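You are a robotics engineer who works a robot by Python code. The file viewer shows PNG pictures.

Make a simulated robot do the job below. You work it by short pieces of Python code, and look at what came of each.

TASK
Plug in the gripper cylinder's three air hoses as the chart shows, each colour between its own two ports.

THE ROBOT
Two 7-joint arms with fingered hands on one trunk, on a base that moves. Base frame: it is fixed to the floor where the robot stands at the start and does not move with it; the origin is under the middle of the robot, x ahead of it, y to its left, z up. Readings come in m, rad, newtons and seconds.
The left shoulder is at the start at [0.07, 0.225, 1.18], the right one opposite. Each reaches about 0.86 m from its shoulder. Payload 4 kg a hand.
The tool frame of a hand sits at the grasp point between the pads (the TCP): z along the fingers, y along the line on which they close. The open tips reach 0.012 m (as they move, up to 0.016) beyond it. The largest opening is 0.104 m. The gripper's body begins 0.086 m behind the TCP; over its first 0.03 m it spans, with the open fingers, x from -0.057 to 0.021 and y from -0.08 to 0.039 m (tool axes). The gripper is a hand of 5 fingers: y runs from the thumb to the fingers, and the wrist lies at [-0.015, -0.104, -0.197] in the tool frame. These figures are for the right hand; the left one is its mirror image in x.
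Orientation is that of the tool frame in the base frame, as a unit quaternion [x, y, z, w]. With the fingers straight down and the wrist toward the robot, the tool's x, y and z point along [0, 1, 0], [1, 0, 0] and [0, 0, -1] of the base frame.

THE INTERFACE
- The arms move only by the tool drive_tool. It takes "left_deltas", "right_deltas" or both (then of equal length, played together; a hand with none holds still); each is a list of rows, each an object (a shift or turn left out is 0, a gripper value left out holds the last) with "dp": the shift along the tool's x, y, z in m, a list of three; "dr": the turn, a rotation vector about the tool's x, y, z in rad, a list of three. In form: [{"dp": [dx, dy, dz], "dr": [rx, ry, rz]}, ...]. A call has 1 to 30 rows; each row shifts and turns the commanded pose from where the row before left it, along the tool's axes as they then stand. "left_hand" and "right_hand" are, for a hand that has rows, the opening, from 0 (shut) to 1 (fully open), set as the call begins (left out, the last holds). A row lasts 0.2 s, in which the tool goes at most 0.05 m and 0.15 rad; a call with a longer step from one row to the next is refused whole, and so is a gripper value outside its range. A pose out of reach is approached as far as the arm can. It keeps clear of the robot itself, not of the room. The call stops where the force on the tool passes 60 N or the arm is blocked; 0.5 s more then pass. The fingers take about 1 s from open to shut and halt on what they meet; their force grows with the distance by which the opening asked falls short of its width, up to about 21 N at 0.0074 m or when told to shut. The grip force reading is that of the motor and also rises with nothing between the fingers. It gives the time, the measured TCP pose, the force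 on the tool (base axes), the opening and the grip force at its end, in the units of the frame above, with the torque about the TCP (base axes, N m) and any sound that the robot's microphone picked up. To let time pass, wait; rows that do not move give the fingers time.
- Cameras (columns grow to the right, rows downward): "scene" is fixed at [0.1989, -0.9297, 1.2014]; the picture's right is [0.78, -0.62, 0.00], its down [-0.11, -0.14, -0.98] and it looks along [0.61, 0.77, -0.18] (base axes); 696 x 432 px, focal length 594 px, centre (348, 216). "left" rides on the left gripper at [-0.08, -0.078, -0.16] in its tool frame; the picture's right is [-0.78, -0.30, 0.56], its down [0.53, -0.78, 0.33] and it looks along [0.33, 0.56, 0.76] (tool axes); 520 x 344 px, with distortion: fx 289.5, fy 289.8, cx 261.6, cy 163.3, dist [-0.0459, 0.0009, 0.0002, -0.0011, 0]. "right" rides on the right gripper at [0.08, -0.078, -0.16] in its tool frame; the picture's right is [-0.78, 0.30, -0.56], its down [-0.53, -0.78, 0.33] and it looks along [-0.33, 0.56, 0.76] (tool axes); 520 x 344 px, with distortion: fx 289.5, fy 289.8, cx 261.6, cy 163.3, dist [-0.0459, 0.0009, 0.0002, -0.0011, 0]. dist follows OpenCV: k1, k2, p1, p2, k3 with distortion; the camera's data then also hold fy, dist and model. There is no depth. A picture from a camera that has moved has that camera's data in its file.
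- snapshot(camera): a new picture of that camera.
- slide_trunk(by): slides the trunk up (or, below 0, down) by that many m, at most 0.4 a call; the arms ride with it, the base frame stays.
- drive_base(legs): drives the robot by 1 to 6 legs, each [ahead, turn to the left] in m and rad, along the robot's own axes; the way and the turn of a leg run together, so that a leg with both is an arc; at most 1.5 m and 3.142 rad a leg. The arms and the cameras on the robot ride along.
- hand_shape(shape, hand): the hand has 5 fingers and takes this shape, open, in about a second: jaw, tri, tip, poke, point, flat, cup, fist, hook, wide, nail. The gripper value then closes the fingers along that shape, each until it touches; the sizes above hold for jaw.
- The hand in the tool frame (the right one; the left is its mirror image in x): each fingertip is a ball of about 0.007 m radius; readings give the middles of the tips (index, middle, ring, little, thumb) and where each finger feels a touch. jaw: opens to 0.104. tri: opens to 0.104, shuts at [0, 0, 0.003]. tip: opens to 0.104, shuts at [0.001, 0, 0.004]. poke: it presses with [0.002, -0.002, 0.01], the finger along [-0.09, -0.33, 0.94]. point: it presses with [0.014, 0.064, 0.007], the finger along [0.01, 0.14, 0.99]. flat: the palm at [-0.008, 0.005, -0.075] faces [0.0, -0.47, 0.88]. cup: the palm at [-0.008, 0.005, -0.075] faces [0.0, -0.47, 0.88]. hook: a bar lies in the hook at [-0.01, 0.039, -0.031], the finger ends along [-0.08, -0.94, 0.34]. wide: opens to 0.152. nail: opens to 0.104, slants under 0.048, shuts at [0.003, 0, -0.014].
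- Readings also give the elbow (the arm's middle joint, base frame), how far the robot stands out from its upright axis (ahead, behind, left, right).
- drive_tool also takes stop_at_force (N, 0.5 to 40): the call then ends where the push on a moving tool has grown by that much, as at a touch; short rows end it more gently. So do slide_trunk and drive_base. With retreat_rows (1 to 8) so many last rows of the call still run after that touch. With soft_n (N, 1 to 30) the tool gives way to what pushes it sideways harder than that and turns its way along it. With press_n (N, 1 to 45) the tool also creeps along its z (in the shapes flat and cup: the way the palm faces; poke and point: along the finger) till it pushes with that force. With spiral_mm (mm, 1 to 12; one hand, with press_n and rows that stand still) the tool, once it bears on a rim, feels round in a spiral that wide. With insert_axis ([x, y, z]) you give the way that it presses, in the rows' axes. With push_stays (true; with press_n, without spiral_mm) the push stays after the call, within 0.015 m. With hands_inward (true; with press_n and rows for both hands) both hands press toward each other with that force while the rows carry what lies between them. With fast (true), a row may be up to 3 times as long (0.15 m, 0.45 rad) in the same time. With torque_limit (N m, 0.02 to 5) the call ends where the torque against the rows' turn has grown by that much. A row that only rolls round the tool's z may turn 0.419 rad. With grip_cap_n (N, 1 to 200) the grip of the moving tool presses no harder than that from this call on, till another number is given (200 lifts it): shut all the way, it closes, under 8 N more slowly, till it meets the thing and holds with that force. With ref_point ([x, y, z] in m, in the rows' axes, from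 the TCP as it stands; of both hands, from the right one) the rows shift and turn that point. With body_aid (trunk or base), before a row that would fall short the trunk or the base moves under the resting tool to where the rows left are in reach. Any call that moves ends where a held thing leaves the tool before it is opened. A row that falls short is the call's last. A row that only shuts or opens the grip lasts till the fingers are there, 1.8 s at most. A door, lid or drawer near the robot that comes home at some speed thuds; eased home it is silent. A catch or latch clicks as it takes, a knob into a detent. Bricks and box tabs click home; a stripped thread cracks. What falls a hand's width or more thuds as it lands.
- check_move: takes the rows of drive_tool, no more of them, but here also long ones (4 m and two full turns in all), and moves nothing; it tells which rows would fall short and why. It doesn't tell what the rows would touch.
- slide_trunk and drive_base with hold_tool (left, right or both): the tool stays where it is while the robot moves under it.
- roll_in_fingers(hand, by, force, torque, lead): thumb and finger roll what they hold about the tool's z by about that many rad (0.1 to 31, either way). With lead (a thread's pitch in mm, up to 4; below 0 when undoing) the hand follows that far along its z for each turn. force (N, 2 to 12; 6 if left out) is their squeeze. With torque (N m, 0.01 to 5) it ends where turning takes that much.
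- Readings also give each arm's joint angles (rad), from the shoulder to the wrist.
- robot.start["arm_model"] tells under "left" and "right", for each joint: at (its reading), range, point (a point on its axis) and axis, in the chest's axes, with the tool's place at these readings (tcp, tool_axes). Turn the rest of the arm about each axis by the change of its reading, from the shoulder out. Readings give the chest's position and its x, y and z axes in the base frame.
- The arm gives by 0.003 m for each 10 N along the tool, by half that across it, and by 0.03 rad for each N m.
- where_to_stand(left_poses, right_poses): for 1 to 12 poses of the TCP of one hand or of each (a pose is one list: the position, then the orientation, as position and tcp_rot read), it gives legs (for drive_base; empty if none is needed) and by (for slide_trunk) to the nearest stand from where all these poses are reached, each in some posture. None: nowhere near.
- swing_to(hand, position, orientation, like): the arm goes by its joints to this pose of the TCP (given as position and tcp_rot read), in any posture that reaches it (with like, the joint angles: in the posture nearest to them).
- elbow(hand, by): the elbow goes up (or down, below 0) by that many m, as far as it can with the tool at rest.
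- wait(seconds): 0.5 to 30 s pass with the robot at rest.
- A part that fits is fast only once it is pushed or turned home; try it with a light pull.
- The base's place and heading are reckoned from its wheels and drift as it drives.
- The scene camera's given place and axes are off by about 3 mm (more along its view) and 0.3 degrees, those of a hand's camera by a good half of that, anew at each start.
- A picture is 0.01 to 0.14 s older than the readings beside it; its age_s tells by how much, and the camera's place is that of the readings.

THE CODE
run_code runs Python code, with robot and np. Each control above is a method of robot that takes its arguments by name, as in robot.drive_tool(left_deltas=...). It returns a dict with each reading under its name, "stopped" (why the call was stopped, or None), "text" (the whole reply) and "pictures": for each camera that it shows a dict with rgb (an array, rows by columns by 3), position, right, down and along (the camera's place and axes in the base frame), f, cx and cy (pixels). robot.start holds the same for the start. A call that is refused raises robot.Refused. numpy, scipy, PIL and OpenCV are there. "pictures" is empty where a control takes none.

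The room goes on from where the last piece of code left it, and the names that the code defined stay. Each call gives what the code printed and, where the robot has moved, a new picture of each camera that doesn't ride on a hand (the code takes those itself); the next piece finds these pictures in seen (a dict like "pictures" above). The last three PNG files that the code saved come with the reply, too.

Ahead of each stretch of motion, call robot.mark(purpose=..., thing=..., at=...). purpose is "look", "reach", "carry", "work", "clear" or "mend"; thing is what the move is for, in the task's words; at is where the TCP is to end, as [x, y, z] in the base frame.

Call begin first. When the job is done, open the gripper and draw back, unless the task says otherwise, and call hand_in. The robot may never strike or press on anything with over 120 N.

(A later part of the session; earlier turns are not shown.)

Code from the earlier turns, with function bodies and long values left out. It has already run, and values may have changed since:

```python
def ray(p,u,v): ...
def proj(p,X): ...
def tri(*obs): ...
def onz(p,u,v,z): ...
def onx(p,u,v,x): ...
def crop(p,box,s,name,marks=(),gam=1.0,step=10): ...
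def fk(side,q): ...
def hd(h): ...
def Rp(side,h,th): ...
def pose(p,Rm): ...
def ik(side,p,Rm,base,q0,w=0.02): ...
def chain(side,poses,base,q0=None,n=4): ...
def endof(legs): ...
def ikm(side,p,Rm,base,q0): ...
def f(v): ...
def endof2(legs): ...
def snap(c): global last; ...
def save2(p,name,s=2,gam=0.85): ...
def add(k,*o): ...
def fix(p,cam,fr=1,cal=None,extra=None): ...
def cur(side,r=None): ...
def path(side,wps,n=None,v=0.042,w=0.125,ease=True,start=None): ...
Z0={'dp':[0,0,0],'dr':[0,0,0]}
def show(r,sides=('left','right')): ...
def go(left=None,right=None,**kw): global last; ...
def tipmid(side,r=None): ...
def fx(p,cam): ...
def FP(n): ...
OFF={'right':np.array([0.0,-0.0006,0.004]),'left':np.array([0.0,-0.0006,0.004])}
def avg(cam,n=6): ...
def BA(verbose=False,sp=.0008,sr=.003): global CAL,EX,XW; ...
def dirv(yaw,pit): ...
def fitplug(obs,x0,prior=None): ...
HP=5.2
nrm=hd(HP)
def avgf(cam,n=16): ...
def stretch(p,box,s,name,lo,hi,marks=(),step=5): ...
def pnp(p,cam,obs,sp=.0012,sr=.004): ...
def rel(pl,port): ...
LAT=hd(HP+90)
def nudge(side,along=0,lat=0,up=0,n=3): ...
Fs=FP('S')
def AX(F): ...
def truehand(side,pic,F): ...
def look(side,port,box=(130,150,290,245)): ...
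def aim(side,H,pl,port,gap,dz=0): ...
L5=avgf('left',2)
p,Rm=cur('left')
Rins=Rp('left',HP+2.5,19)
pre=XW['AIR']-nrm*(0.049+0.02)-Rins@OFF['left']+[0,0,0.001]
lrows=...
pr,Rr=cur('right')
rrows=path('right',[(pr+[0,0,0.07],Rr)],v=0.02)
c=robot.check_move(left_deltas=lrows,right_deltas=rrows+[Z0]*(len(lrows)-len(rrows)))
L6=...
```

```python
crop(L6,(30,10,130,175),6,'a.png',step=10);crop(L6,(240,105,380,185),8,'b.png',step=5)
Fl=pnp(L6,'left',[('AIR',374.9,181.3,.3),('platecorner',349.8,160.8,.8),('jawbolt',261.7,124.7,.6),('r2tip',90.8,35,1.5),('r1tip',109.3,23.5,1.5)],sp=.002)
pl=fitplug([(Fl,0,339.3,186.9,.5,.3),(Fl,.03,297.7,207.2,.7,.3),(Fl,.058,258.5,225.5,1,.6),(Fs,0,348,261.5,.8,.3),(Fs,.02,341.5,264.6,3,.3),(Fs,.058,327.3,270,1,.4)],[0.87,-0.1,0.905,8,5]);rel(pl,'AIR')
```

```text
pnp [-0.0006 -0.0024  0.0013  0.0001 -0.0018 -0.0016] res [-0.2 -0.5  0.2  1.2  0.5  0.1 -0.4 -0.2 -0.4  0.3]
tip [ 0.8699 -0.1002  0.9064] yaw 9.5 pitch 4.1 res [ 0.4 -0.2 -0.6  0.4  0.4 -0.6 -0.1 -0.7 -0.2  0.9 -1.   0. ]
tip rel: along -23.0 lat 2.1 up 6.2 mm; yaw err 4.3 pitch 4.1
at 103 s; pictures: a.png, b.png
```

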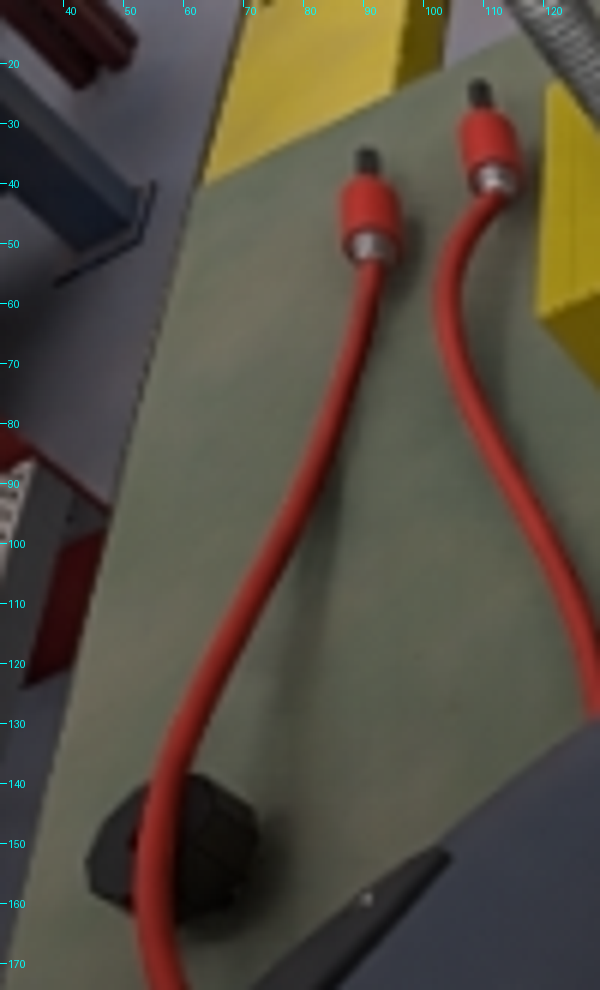

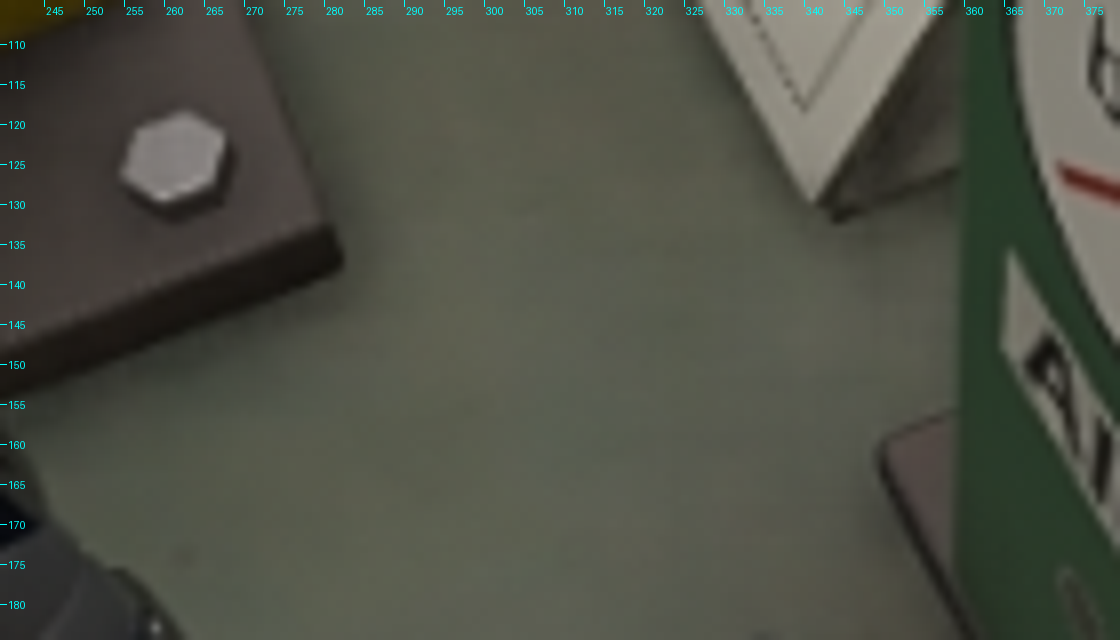

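```python
H=truehand('left',L6,Fl);tp,tR=aim('left',H,pl,'AIR',0.004)
robot.mark(purpose='work',thing='blue hose plug into AIR',at=list(map(float,XW['AIR']-nrm*0.017)))
go(left=path('left',[(tp,tR)],v=0.007,w=0.05,start=H))
L7,S30=look('left','AIR',(240,160,370,240))
```

```text
t 104.6 stopped None
left p [0.84, -0.1052, 0.9013] F [-0.5, -0.7, -0.3] T [0.02, -0.02, 0.04] open 0.0089 grip 11.9 
  q [1.864, 0.37, -2.155, 1.553, -1.717, 1.641, -0.251] tips [-0.0007, 0.0106, 0.004] [0.0002, -0.014, 0.0027]
  >> left_touch: [[-0.0016, 0.0067, 0.0045], -, -, -, [0.0004, -0.0092, 0.003]]
  >> left joints allow a turn about the tool's z of: [2.269, -3.491]
{'AIR': array([341.3, 181.4]), 'P': array([438.1, 348.1]), 'A': array([497.6, 455. ]), 'B': array([560.6, 576.3]), 'GRIP': array([1627.5, 2352.3]), 'OPEN': array([ -8065.5, -14445.3])}
at 106 s; pictures: scene, a.png, b.png, c.png
```

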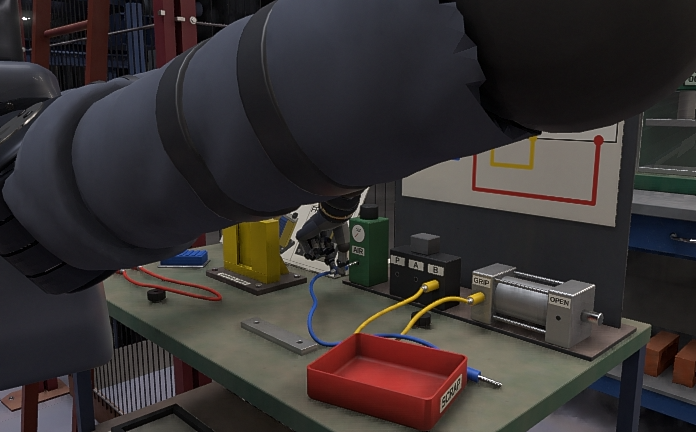

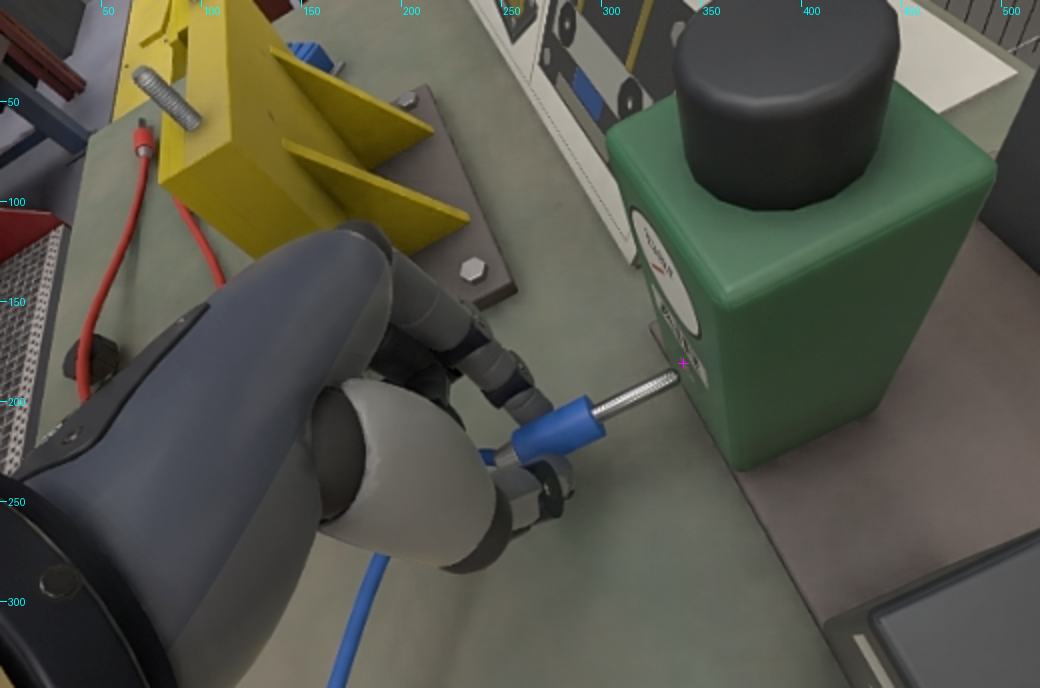

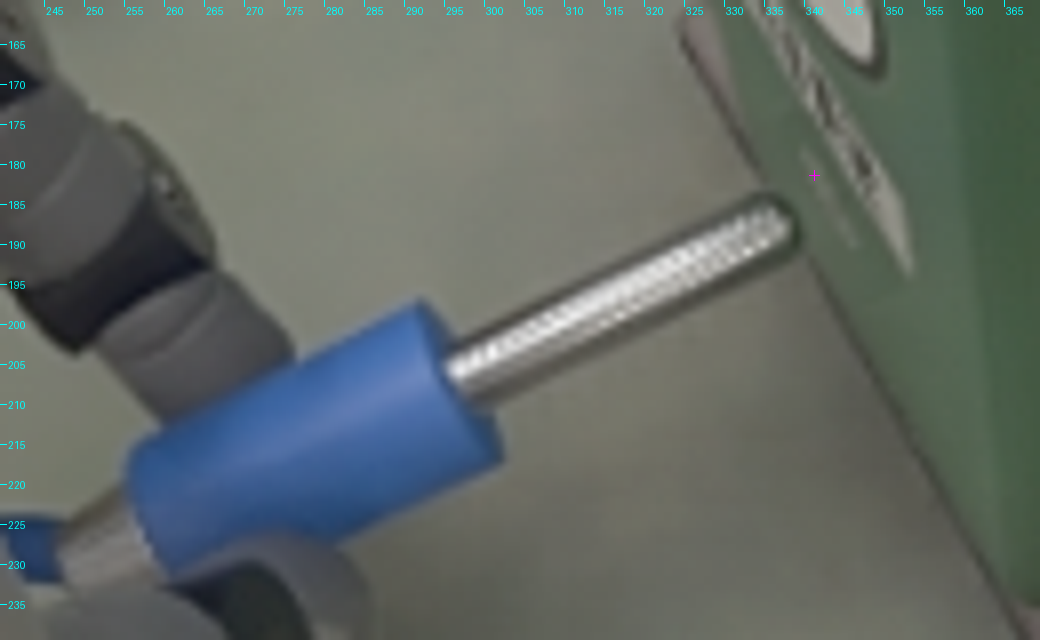

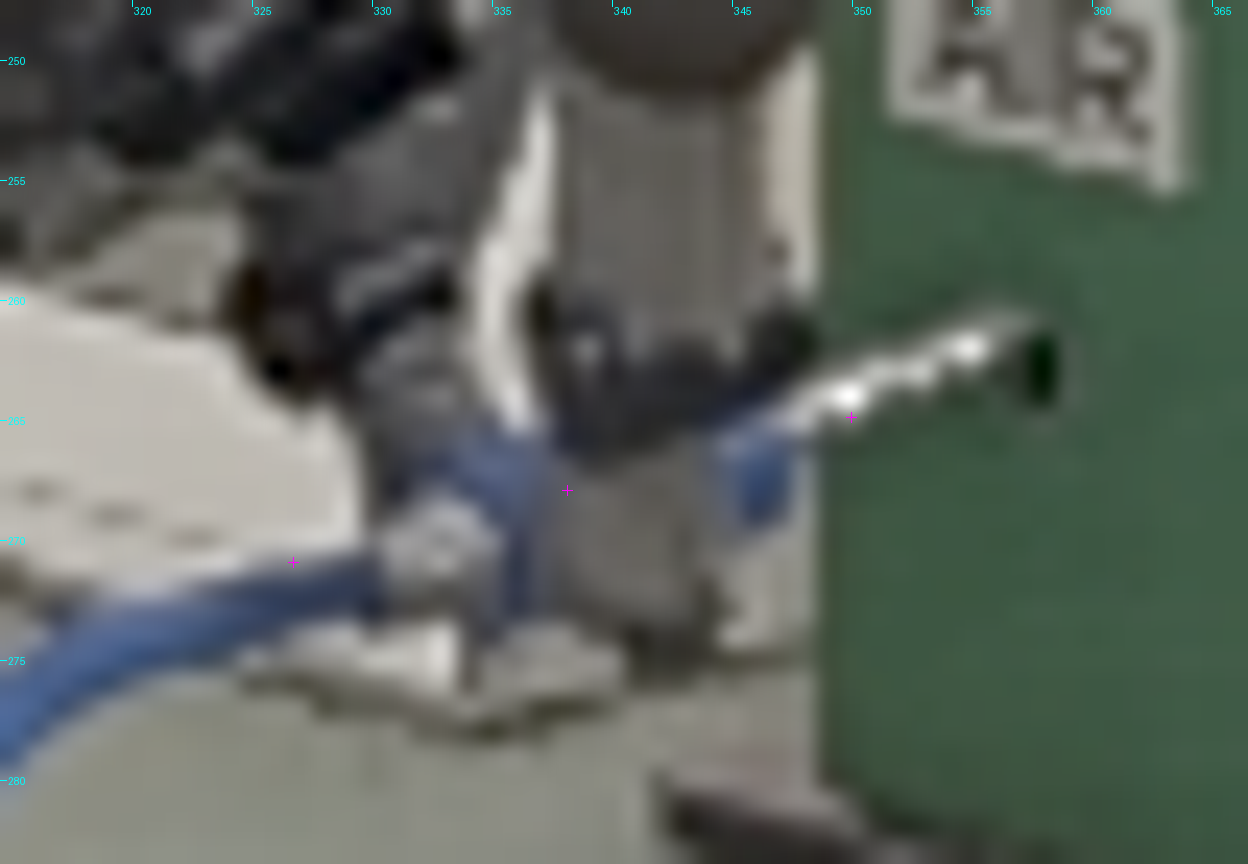

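```python
r=go(left=nudge('left',1.5,0.5,-1.2,1)+nudge('left',14,0,0,5),stop_at_force=4.5)
L8=avgf('left',2);crop(L8,(240,160,370,240),8,'a.png',step=5,gam=0.7)
if not r['stopped']:
    go(left=nudge('left',26,0,0,12)+[Z0]*2,stop_at_force=25,grip_cap_n=200)
L9=avgf('left',3);crop(L9,(220,160,350,240),8,'b.png',step=5,gam=0.7);S31=avgf('scene',3);crop(S31,(315,240,385,290),14,'c.png',gam=0.7)
```

```text
t 109.6 stopped stopped in row 5 (left hand): the force on the tool changed by as much as was asked; the commanded pose now lies on the row's line, as far along as the tool got
left p [0.8441, -0.1025, 0.8997] F [-2.1, -0.4, 0.1] T [-0.01, -0.02, 0.02] open 0.0089 grip 11.9 
  q [1.857, 0.361, -2.157, 1.525, -1.719, 1.641, -0.272] tips [-0.0011, 0.0107, 0.004] [0.0, -0.0133, 0.003]
  >> left_touch: [[-0.002, 0.0061, 0.0039], -, -, -, [-0.0012, -0.008, 0.0022]]
  >> left joints allow a turn about the tool's z of: [2.269, -3.491]
  >> stopped in row 5 (left hand): the force on the tool changed by as much as was asked; the commanded pose now lies on the row's line, as far along as the tool got
at 110 s; pictures: scene, a.png, b.png, c.png
```

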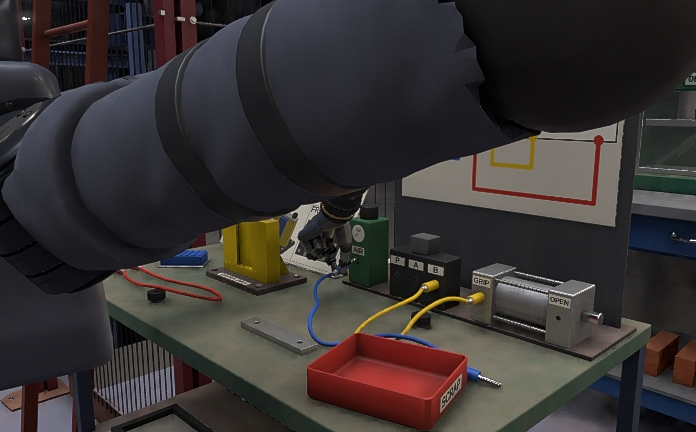

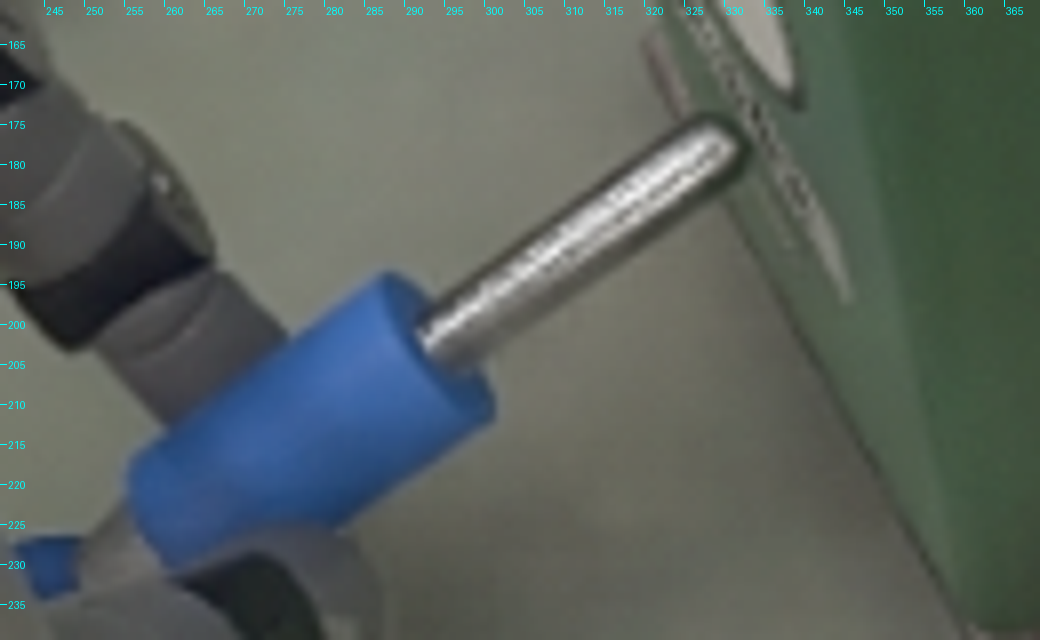

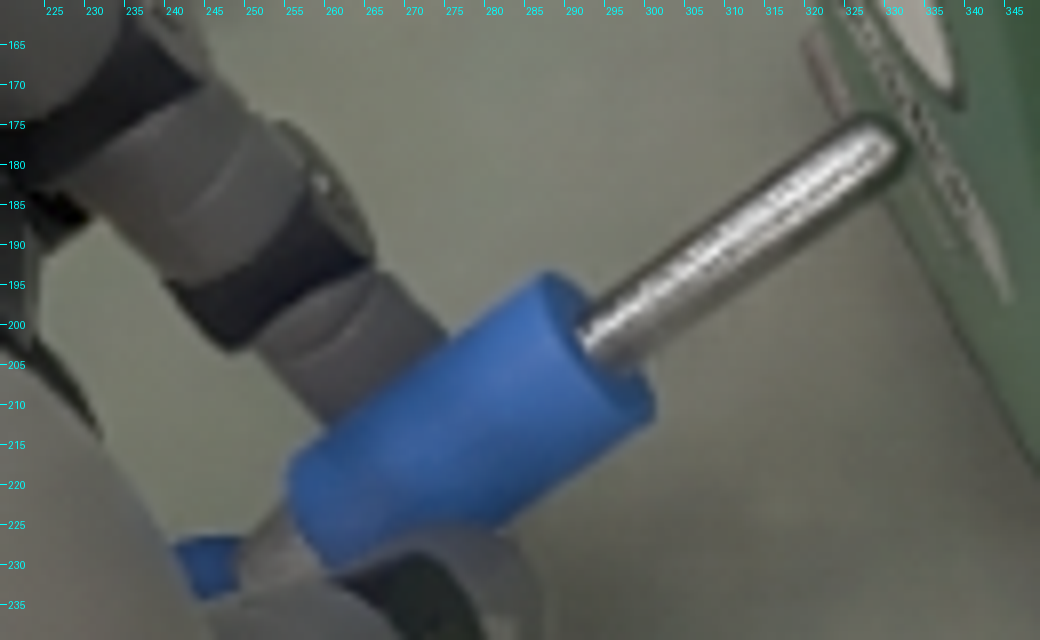

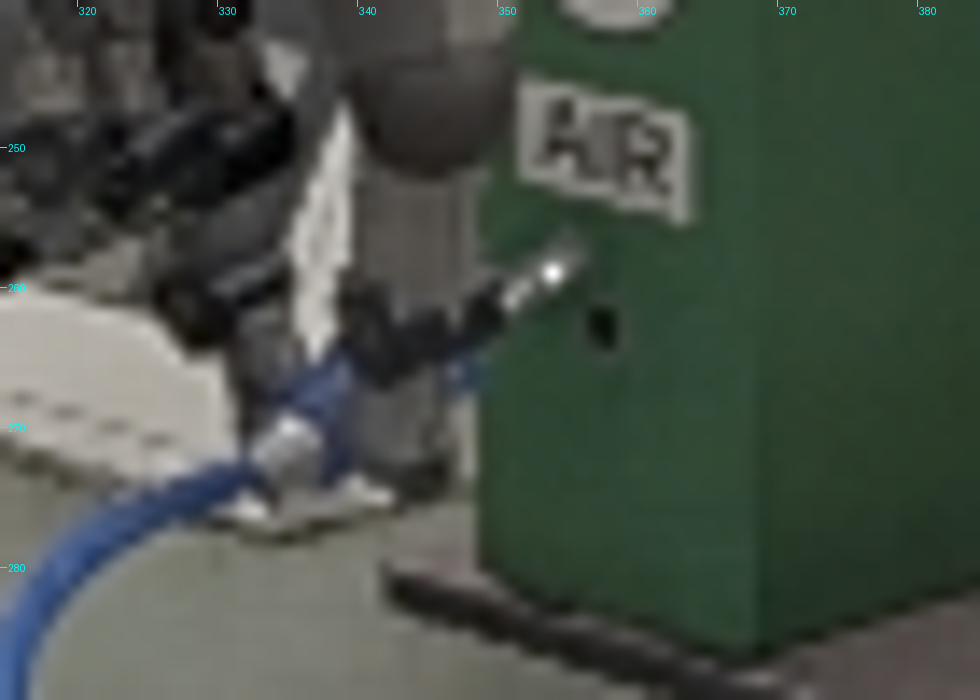

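```python
L9=avgf('left',6);S31=avgf('scene',8);crop(L9,(225,125,360,240),9,'b.png',step=5,gam=0.6);crop(S31,(322,250,366,280),28,'c.png',gam=0.6,step=5)
crop(S31,(290,250,530,410),5,'a.png',gam=0.7)
```

```text
at 110 s; pictures: b.png, c.png, a.png
```

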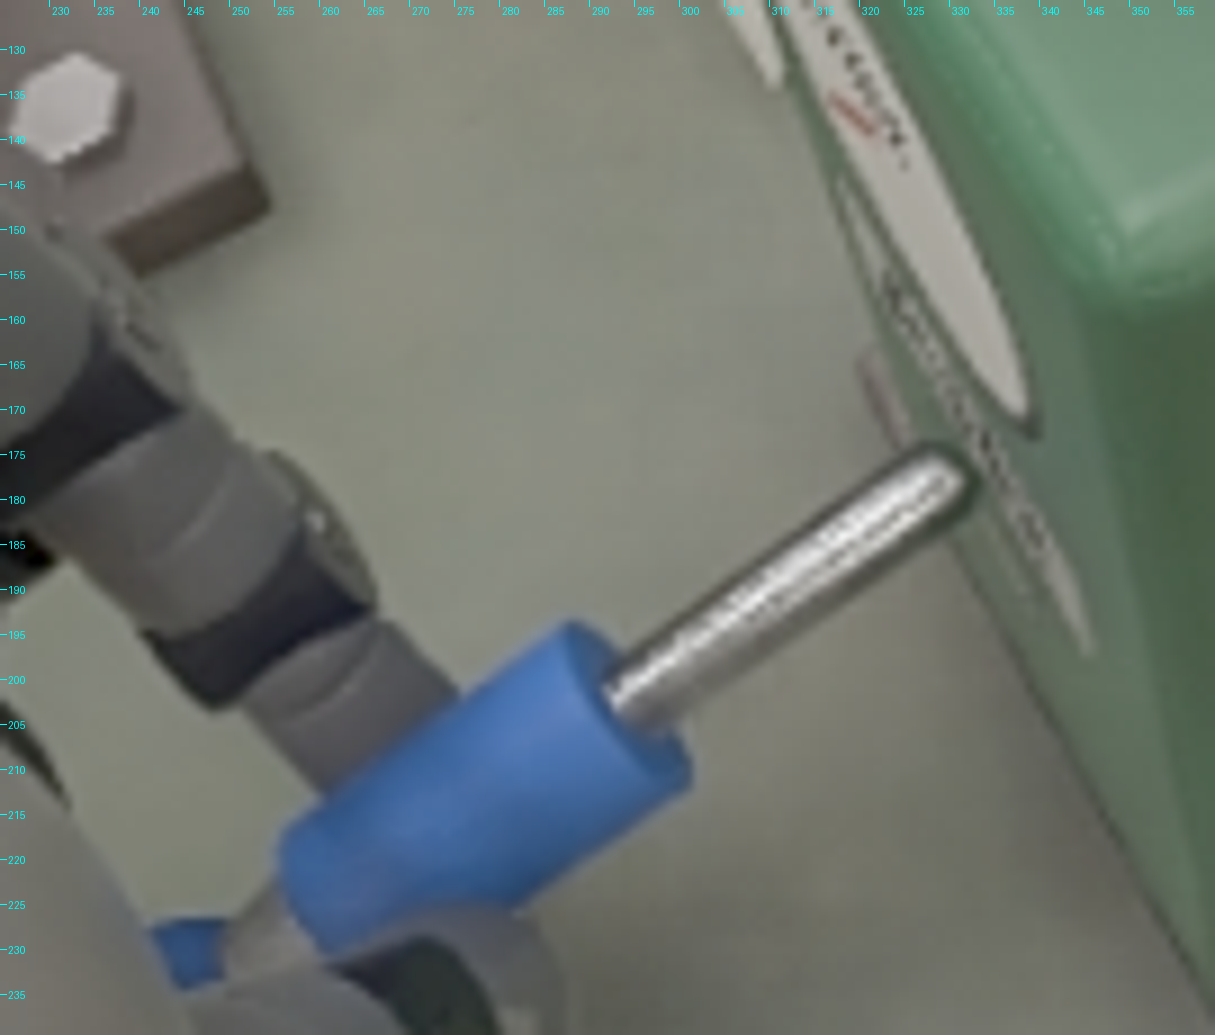

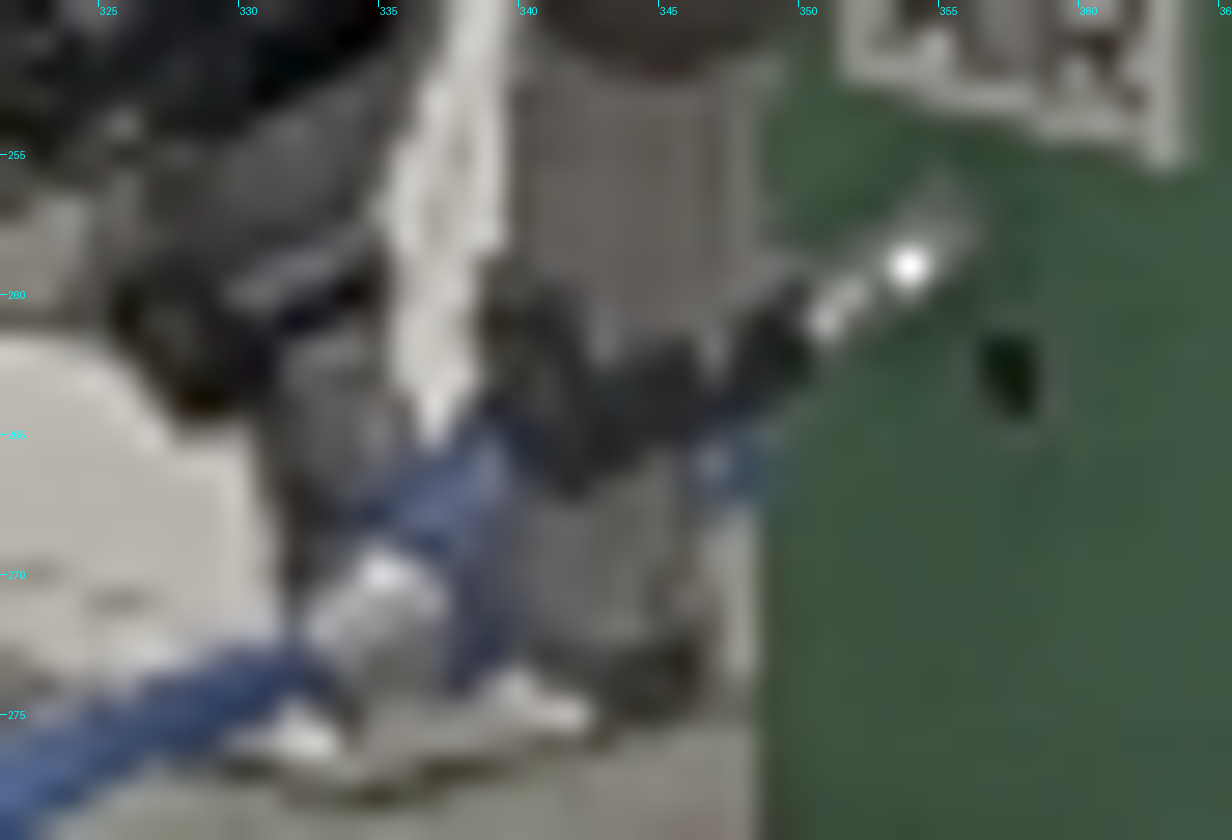

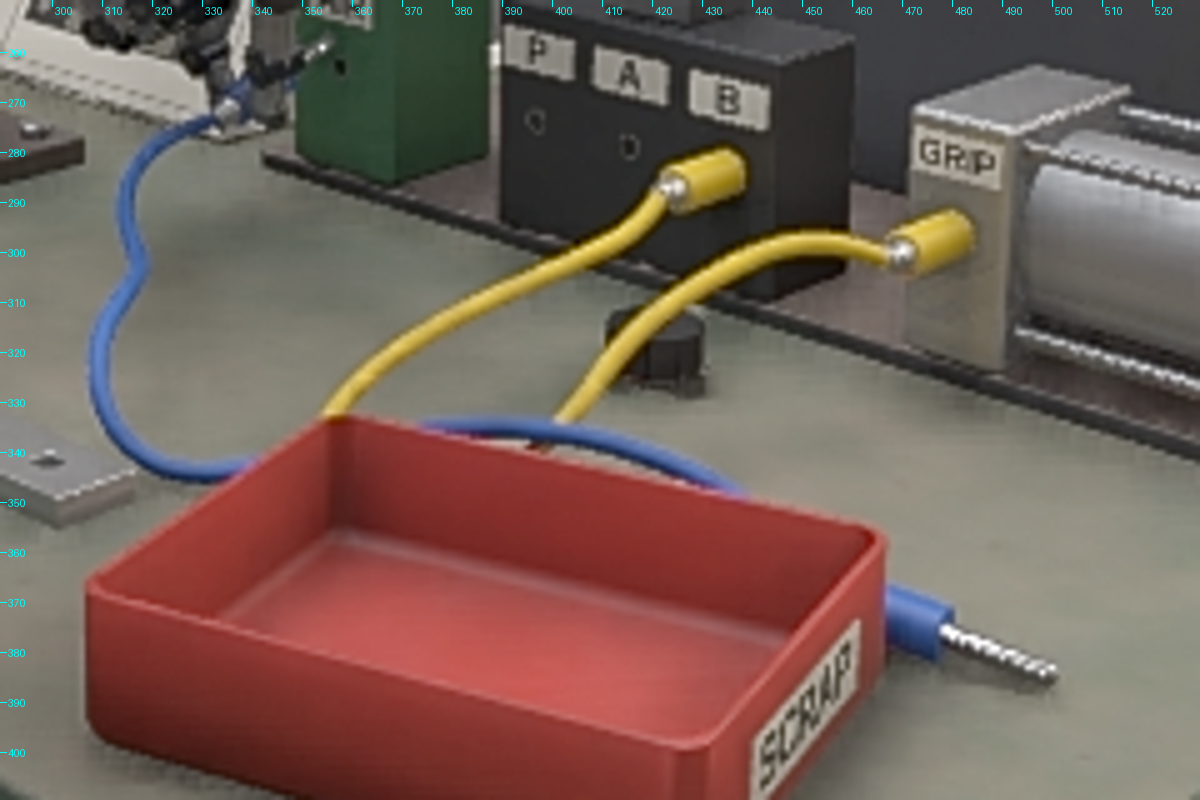

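```python
Fl7=pnp(L7,'left',[('AIR',343.2,184.2,.3),('platecorner',324.5,163.3,.8),('jawbolt',236.3,134.8,.6),('r2tip',70.7,59.5,1.5)],sp=.002)
pl=fitplug([(Fl7,0,339,186.3,.5,.3),(Fl7,.03,297.2,206.7,.7,.3),(Fl7,.058,257.8,224.5,1,.6),(Fs,0,357.2,261.5,.8,.3),(Fs,.02,349.5,264,3,.3),(Fs,.058,334.6,270,1,.4)],[0.89,-0.1,0.905,8,5]);rel(pl,'AIR')
Fl=pnp(L9,'left',[('AIR',335.4,184.8,.4),('platecorner',320,165,.8),('jawbolt',231.7,136.4,.5)],sp=.002)
pl=fitplug([(Fl,0,332.2,175.8,.5,.3),(Fl,.03,294.6,202.8,.7,.4),(Fl,.058,259,225,1.5,.8),(Fs,0,356,257,.8,.3),(Fs,.015,350.8,260.9,3,.3),(Fs,.058,336.3,271,1,.4)],[0.89,-0.1,0.905,8,5]);rel(pl,'AIR')
H=truehand('left',L9,Fl);print(H[0],H[1].T@(pl[:3]-0.049*dirv(*pl[3:])-H[0]))
```

```text
pnp [-0.0008 -0.0015  0.0009  0.001  -0.0006 -0.0002] res [-0.4 -0.2  1.   0.6  0.4 -0.1 -0.7  0. ]
tip [ 0.89   -0.1022  0.9039] yaw 2.5 pitch 5.6 res [ 0.3 -0.3 -0.9  0.7  1.1 -1.1 -0.1  0.3 -0.2 -0.6 -1.1  1. ]
tip rel: along -3.2 lat -1.8 up 3.8 mm; yaw err -2.7 pitch 5.6
pnp [ 0.0001 -0.0006  0.0002  0.003   0.0011  0.002 ] res [-0.1  0.4 -0.2 -0.3  0.4 -0.6]
tip [ 0.893  -0.0995  0.9125] yaw 6.5 pitch 16.9 res [ 0.1 -0.2 -1.   1.5  1.  -1.8  1.8 -1.   0.5 -0.1 -0.1  0.3]
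tip rel: along -0.0 lat 0.7 up 12.4 mm; yaw err 1.3 pitch 16.9
[ 0.8447 -0.1015  0.8999] [-0.0011 -0.0034  0.0019]
at 110 s; pictures: none, as the robot has not moved
```

```python
robot.mark(purpose='mend',thing='blue hose plug into AIR',at=[0.843,-0.103,0.888])
go(left=nudge('left',-3.5,0,-1.5,1)+nudge('left',0,-0.7,-10,3))
L10=avgf('left',6);S32=avgf('scene',8);crop(L10,(225,115,360,230),9,'b.png',step=5,gam=0.6);crop(S32,(322,252,366,284),28,'c.png',gam=0.6,step=5)
```

```text
t 110.9 stopped None
left p [0.8425, -0.1039, 0.8898] F [0.3, 0.0, 0.2] T [0.01, -0.01, 0.02] open 0.0087 grip 11.2 
  q [1.84, 0.36, -2.162, 1.531, -1.73, 1.63, -0.255] tips [-0.0028, 0.0093, 0.0046] [-0.0012, -0.0136, 0.0029]
  >> left_touch: [[-0.0034, 0.0053, 0.0033], -, -, -, [-0.0016, -0.0085, 0.0031]]
  >> left joints allow a turn about the tool's z of: [2.269, -3.491]
at 112 s; pictures: scene, b.png, c.png
```

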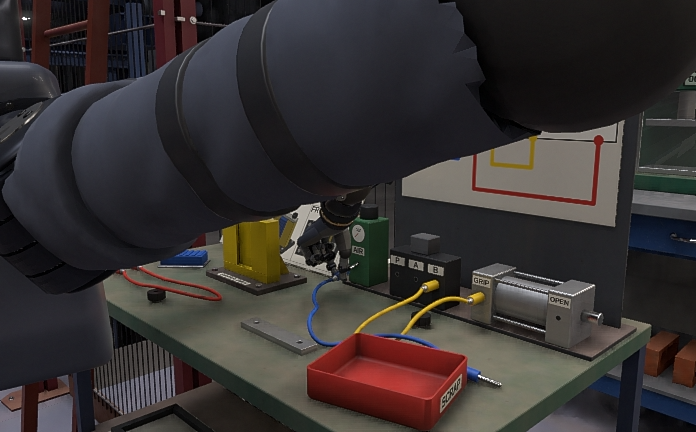

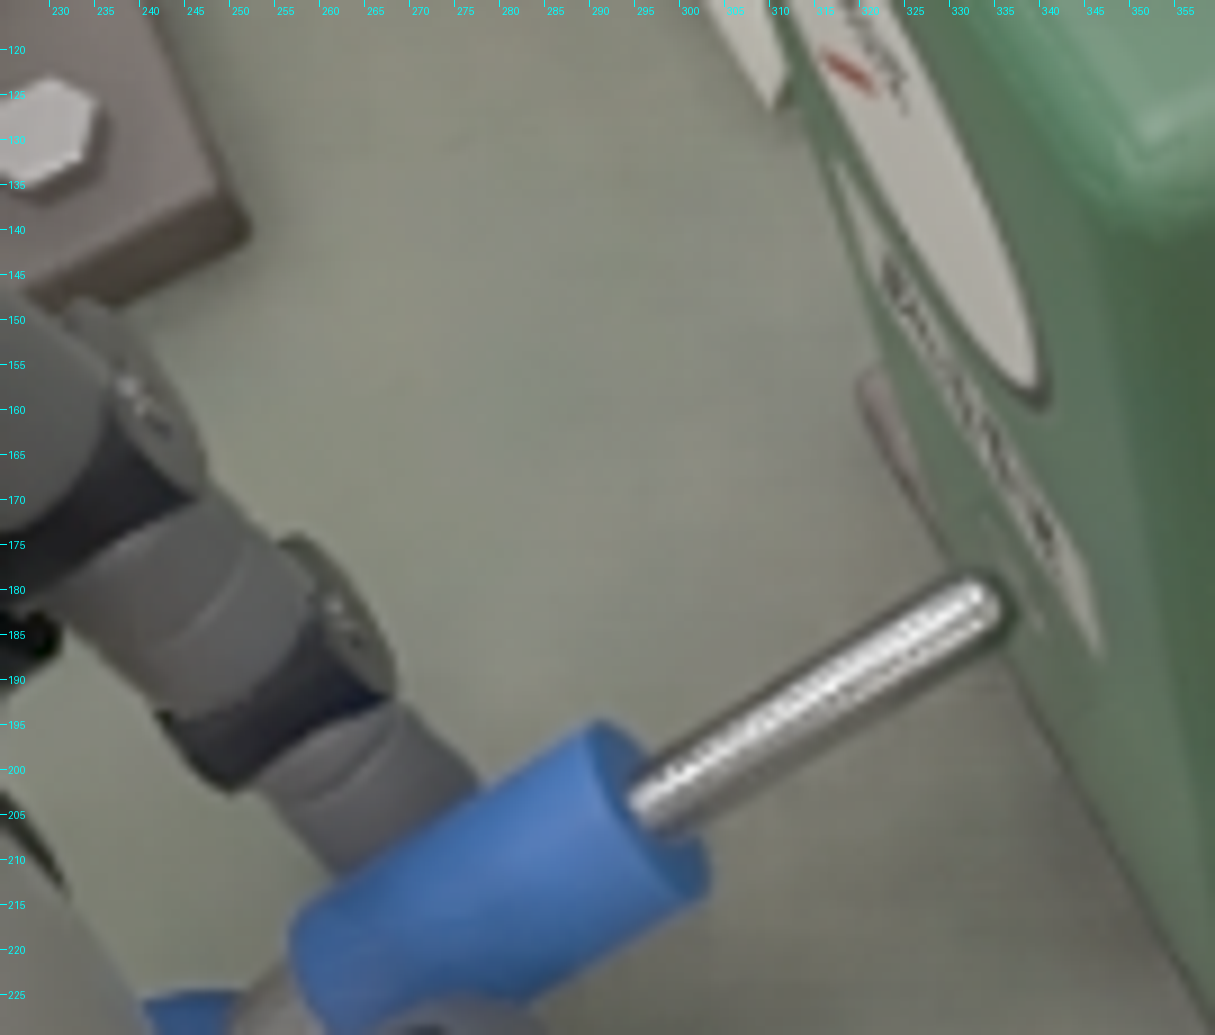

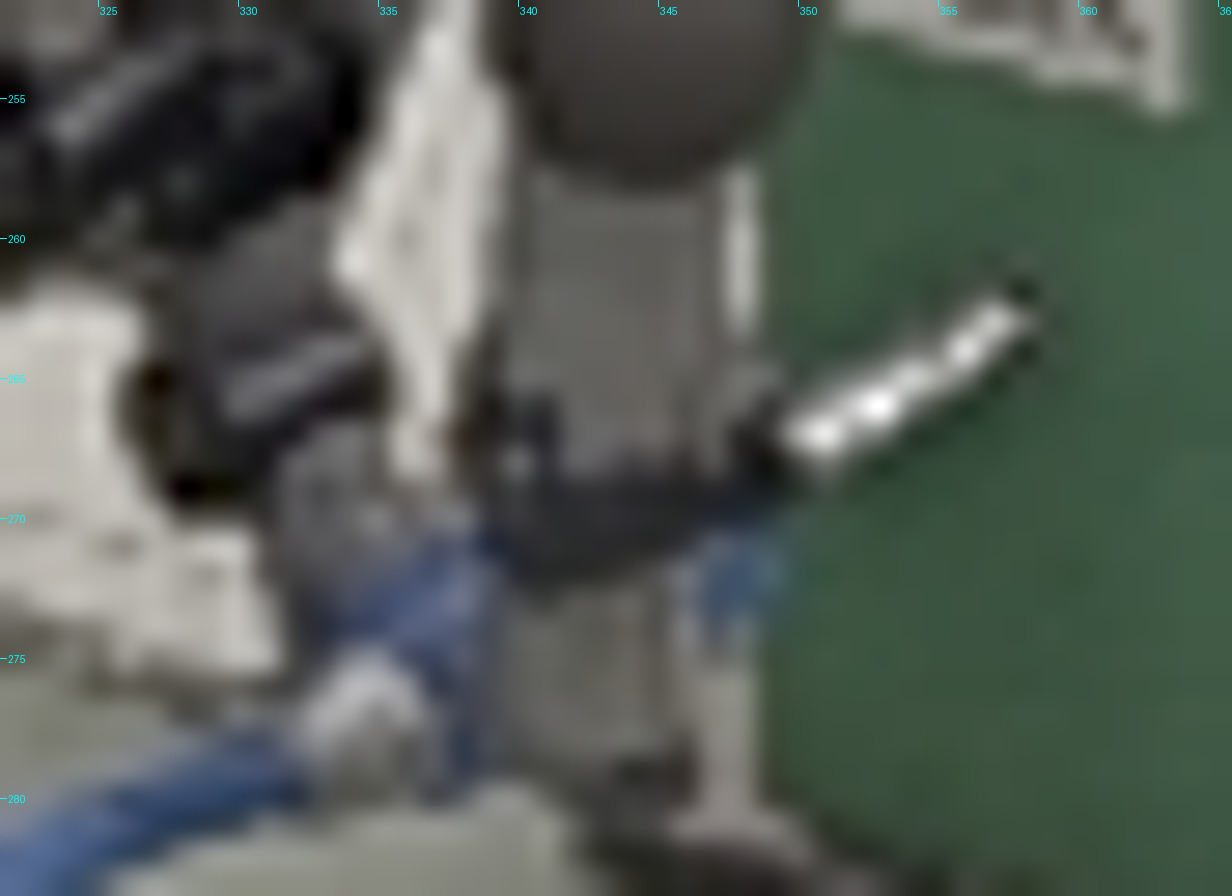

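```python
Fl=pnp(L10,'left',[('AIR',337.0,178.4,.3),('platecorner',320,157.5,.8),('jawbolt',229,129.3,.6)],sp=.002)
pl=fitplug([(Fl,0,336.4,179.8,.5,.3),(Fl,.03,297.2,204.4,.7,.4),(Fl,.058,260,224.5,1.5,.8),(Fs,0,358,262.6,.8,.3),(Fs,.018,351,267,3,.3),(Fs,.058,335.7,276.6,1,.4)],[0.89,-0.1,0.905,8,5]);rel(pl,'AIR')
c=pl[:3]-0.003*dirv(*pl[3:])-XW['AIR'];print('sphere centre',c@nrm,c@LAT,c[2])
```

```text
pnp [ 0.0002 -0.0024  0.0018 -0.0008  0.0014 -0.0003] res [-0.2 -0.5  0.4  1.3  0.3  0.2]
tip [ 0.8925 -0.1014  0.9008] yaw 3.4 pitch 15.9 res [ 0.4 -0.5 -1.   1.4  1.3 -1.8 -0.4 -0.1 -0.   0.1 -0.3  0.3]
tip rel: along -0.7 lat -1.1 up 0.6 mm; yaw err -1.8 pitch 15.9
sphere centre -0.003566087270803486 -0.001029783630964055 -0.00023725448523648218
at 112 s; pictures: none, as the robot has not moved
```

```python
robot.mark(purpose='work',thing='blue hose plug into AIR',at=list(map(float,XW['AIR']-nrm*0.017)))
go(left=nudge('left',0.5,0.9,0.3,1)+nudge('left',6,0,1.5,4),stop_at_force=3)
L11=avgf('left',4);S33=avgf('scene',6);crop(L11,(225,115,360,230),9,'b.png',step=5,gam=0.6);crop(S33,(322,252,366,284),28,'c.png',gam=0.6,step=5)
```

```text
t 113.6 stopped None
left p [0.8469, -0.1016, 0.8895] F [0.1, -0.7, -0.9] T [0.0, 0.0, -0.02] open 0.0088 grip 12.3 
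  q [1.838, 0.358, -2.162, 1.508, -1.731, 1.627, -0.274] tips [-0.0028, 0.0093, 0.0046] [-0.0012, -0.0136, 0.0029]
  >> left_touch: [[-0.0025, 0.0059, 0.0039], -, -, -, [-0.0008, -0.0091, 0.0027]]
  >> left joints allow a turn about the tool's z of: [2.269, -3.491]
at 114 s; pictures: scene, b.png, c.png
```

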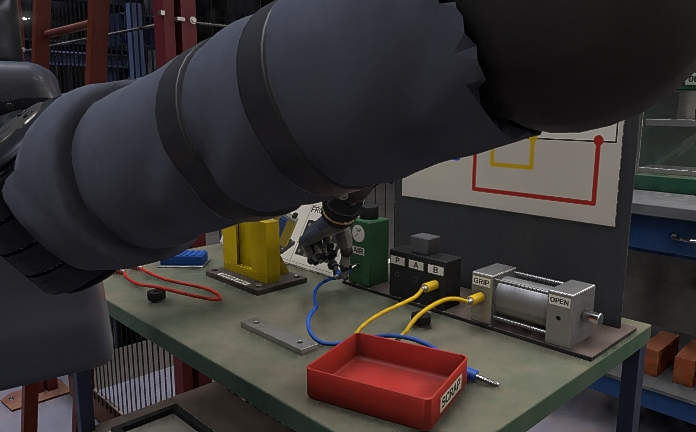

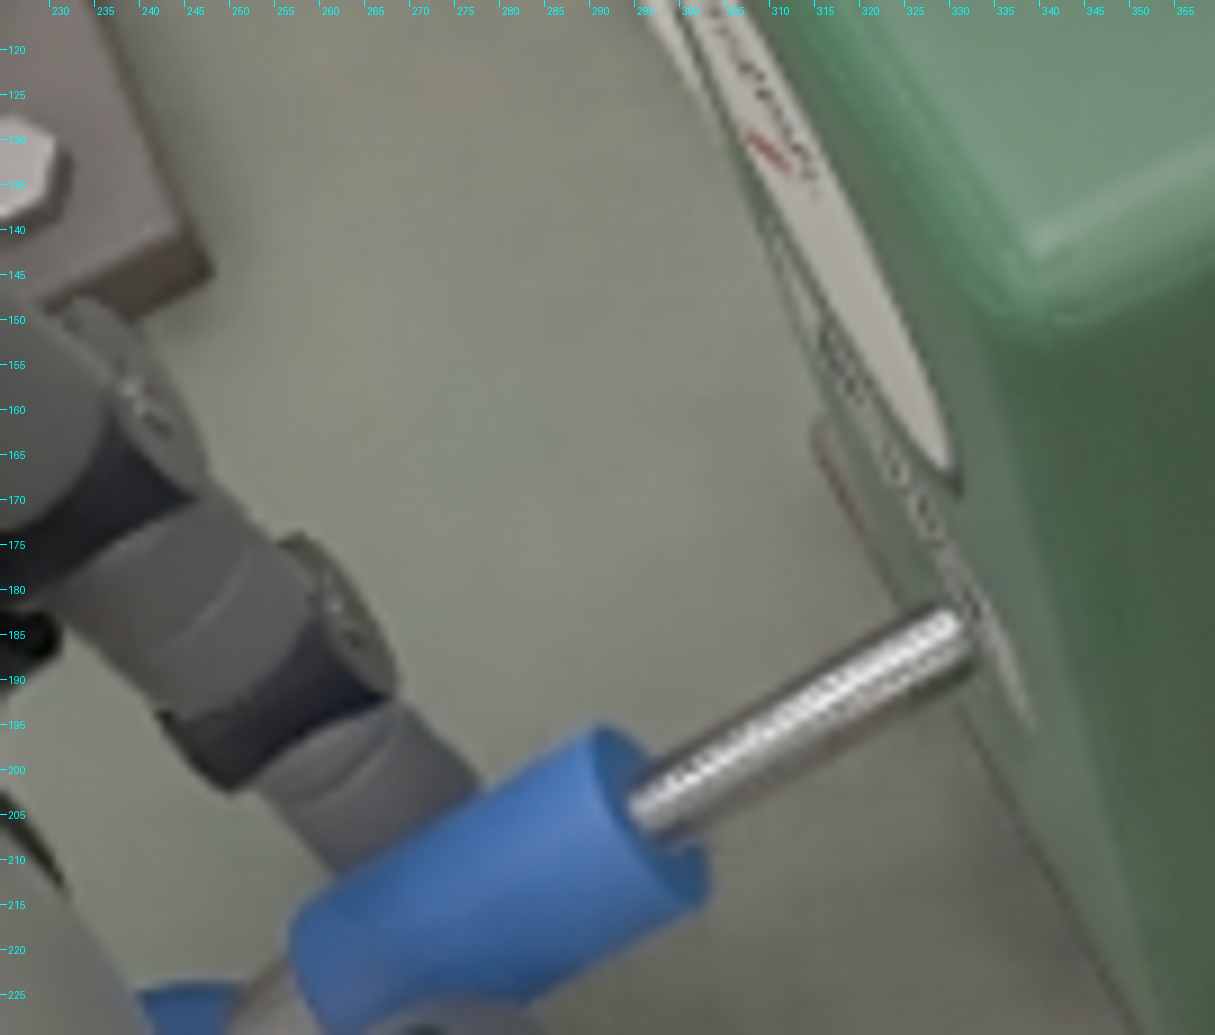

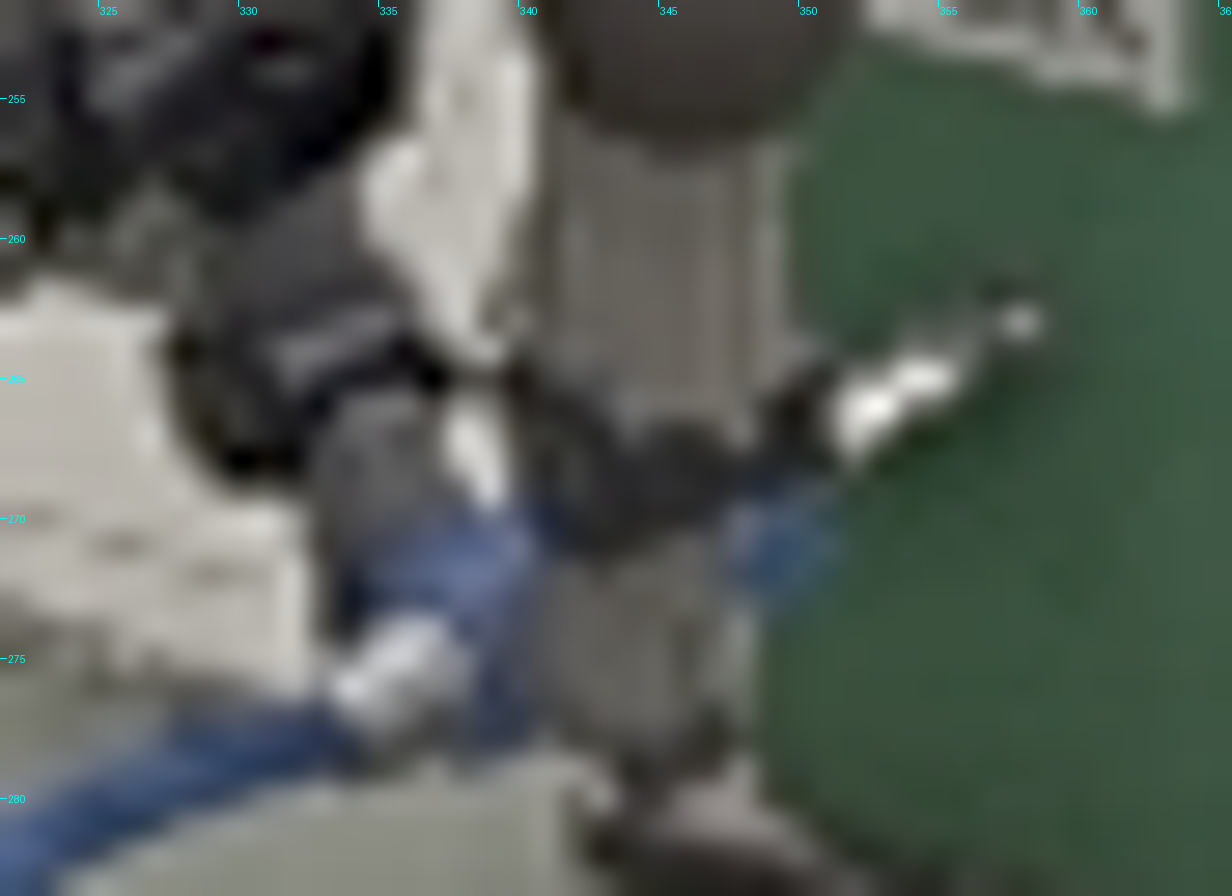

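```python
go(left=nudge('left',3,-0.3,6,3)+nudge('left',3,-0.5,6,3)+nudge('left',4,0,0,2),stop_at_force=6)
L12=avgf('left',4);S34=avgf('scene',6);crop(L12,(225,130,360,245),9,'b.png',step=5,gam=0.6);crop(S34,(322,252,366,284),28,'c.png',gam=0.6,step=5,marks=[proj(Fs,XW['AIR']-nrm*s) for s in (0.015,0.043,0.052)])
```

```text
t 119.0 stopped stopped in row 8 (left hand): the force on the tool changed by as much as was asked; the commanded pose now lies on the row's line, as far along as the tool got
left p [0.8514, -0.1034, 0.9019] F [-1.0, -2.1, -0.6] T [0.0, 0.05, -0.02] open 0.0073 grip 11.8 
  q [1.852, 0.354, -2.152, 1.489, -1.721, 1.639, -0.302] tips [-0.003, 0.01, 0.0045] [-0.0032, -0.014, 0.0031]
  >> left_touch: [[-0.0031, 0.0062, 0.004], -, -, -, [-0.0021, -0.0099, 0.0039]]
  >> left joints allow a turn about the tool's z of: [2.269, -3.491]
  >> stopped in row 8 (left hand): the force on the tool changed by as much as was asked; the commanded pose now lies on the row's line, as far along as the tool got
at 119 s; pictures: scene, b.png, c.png
```

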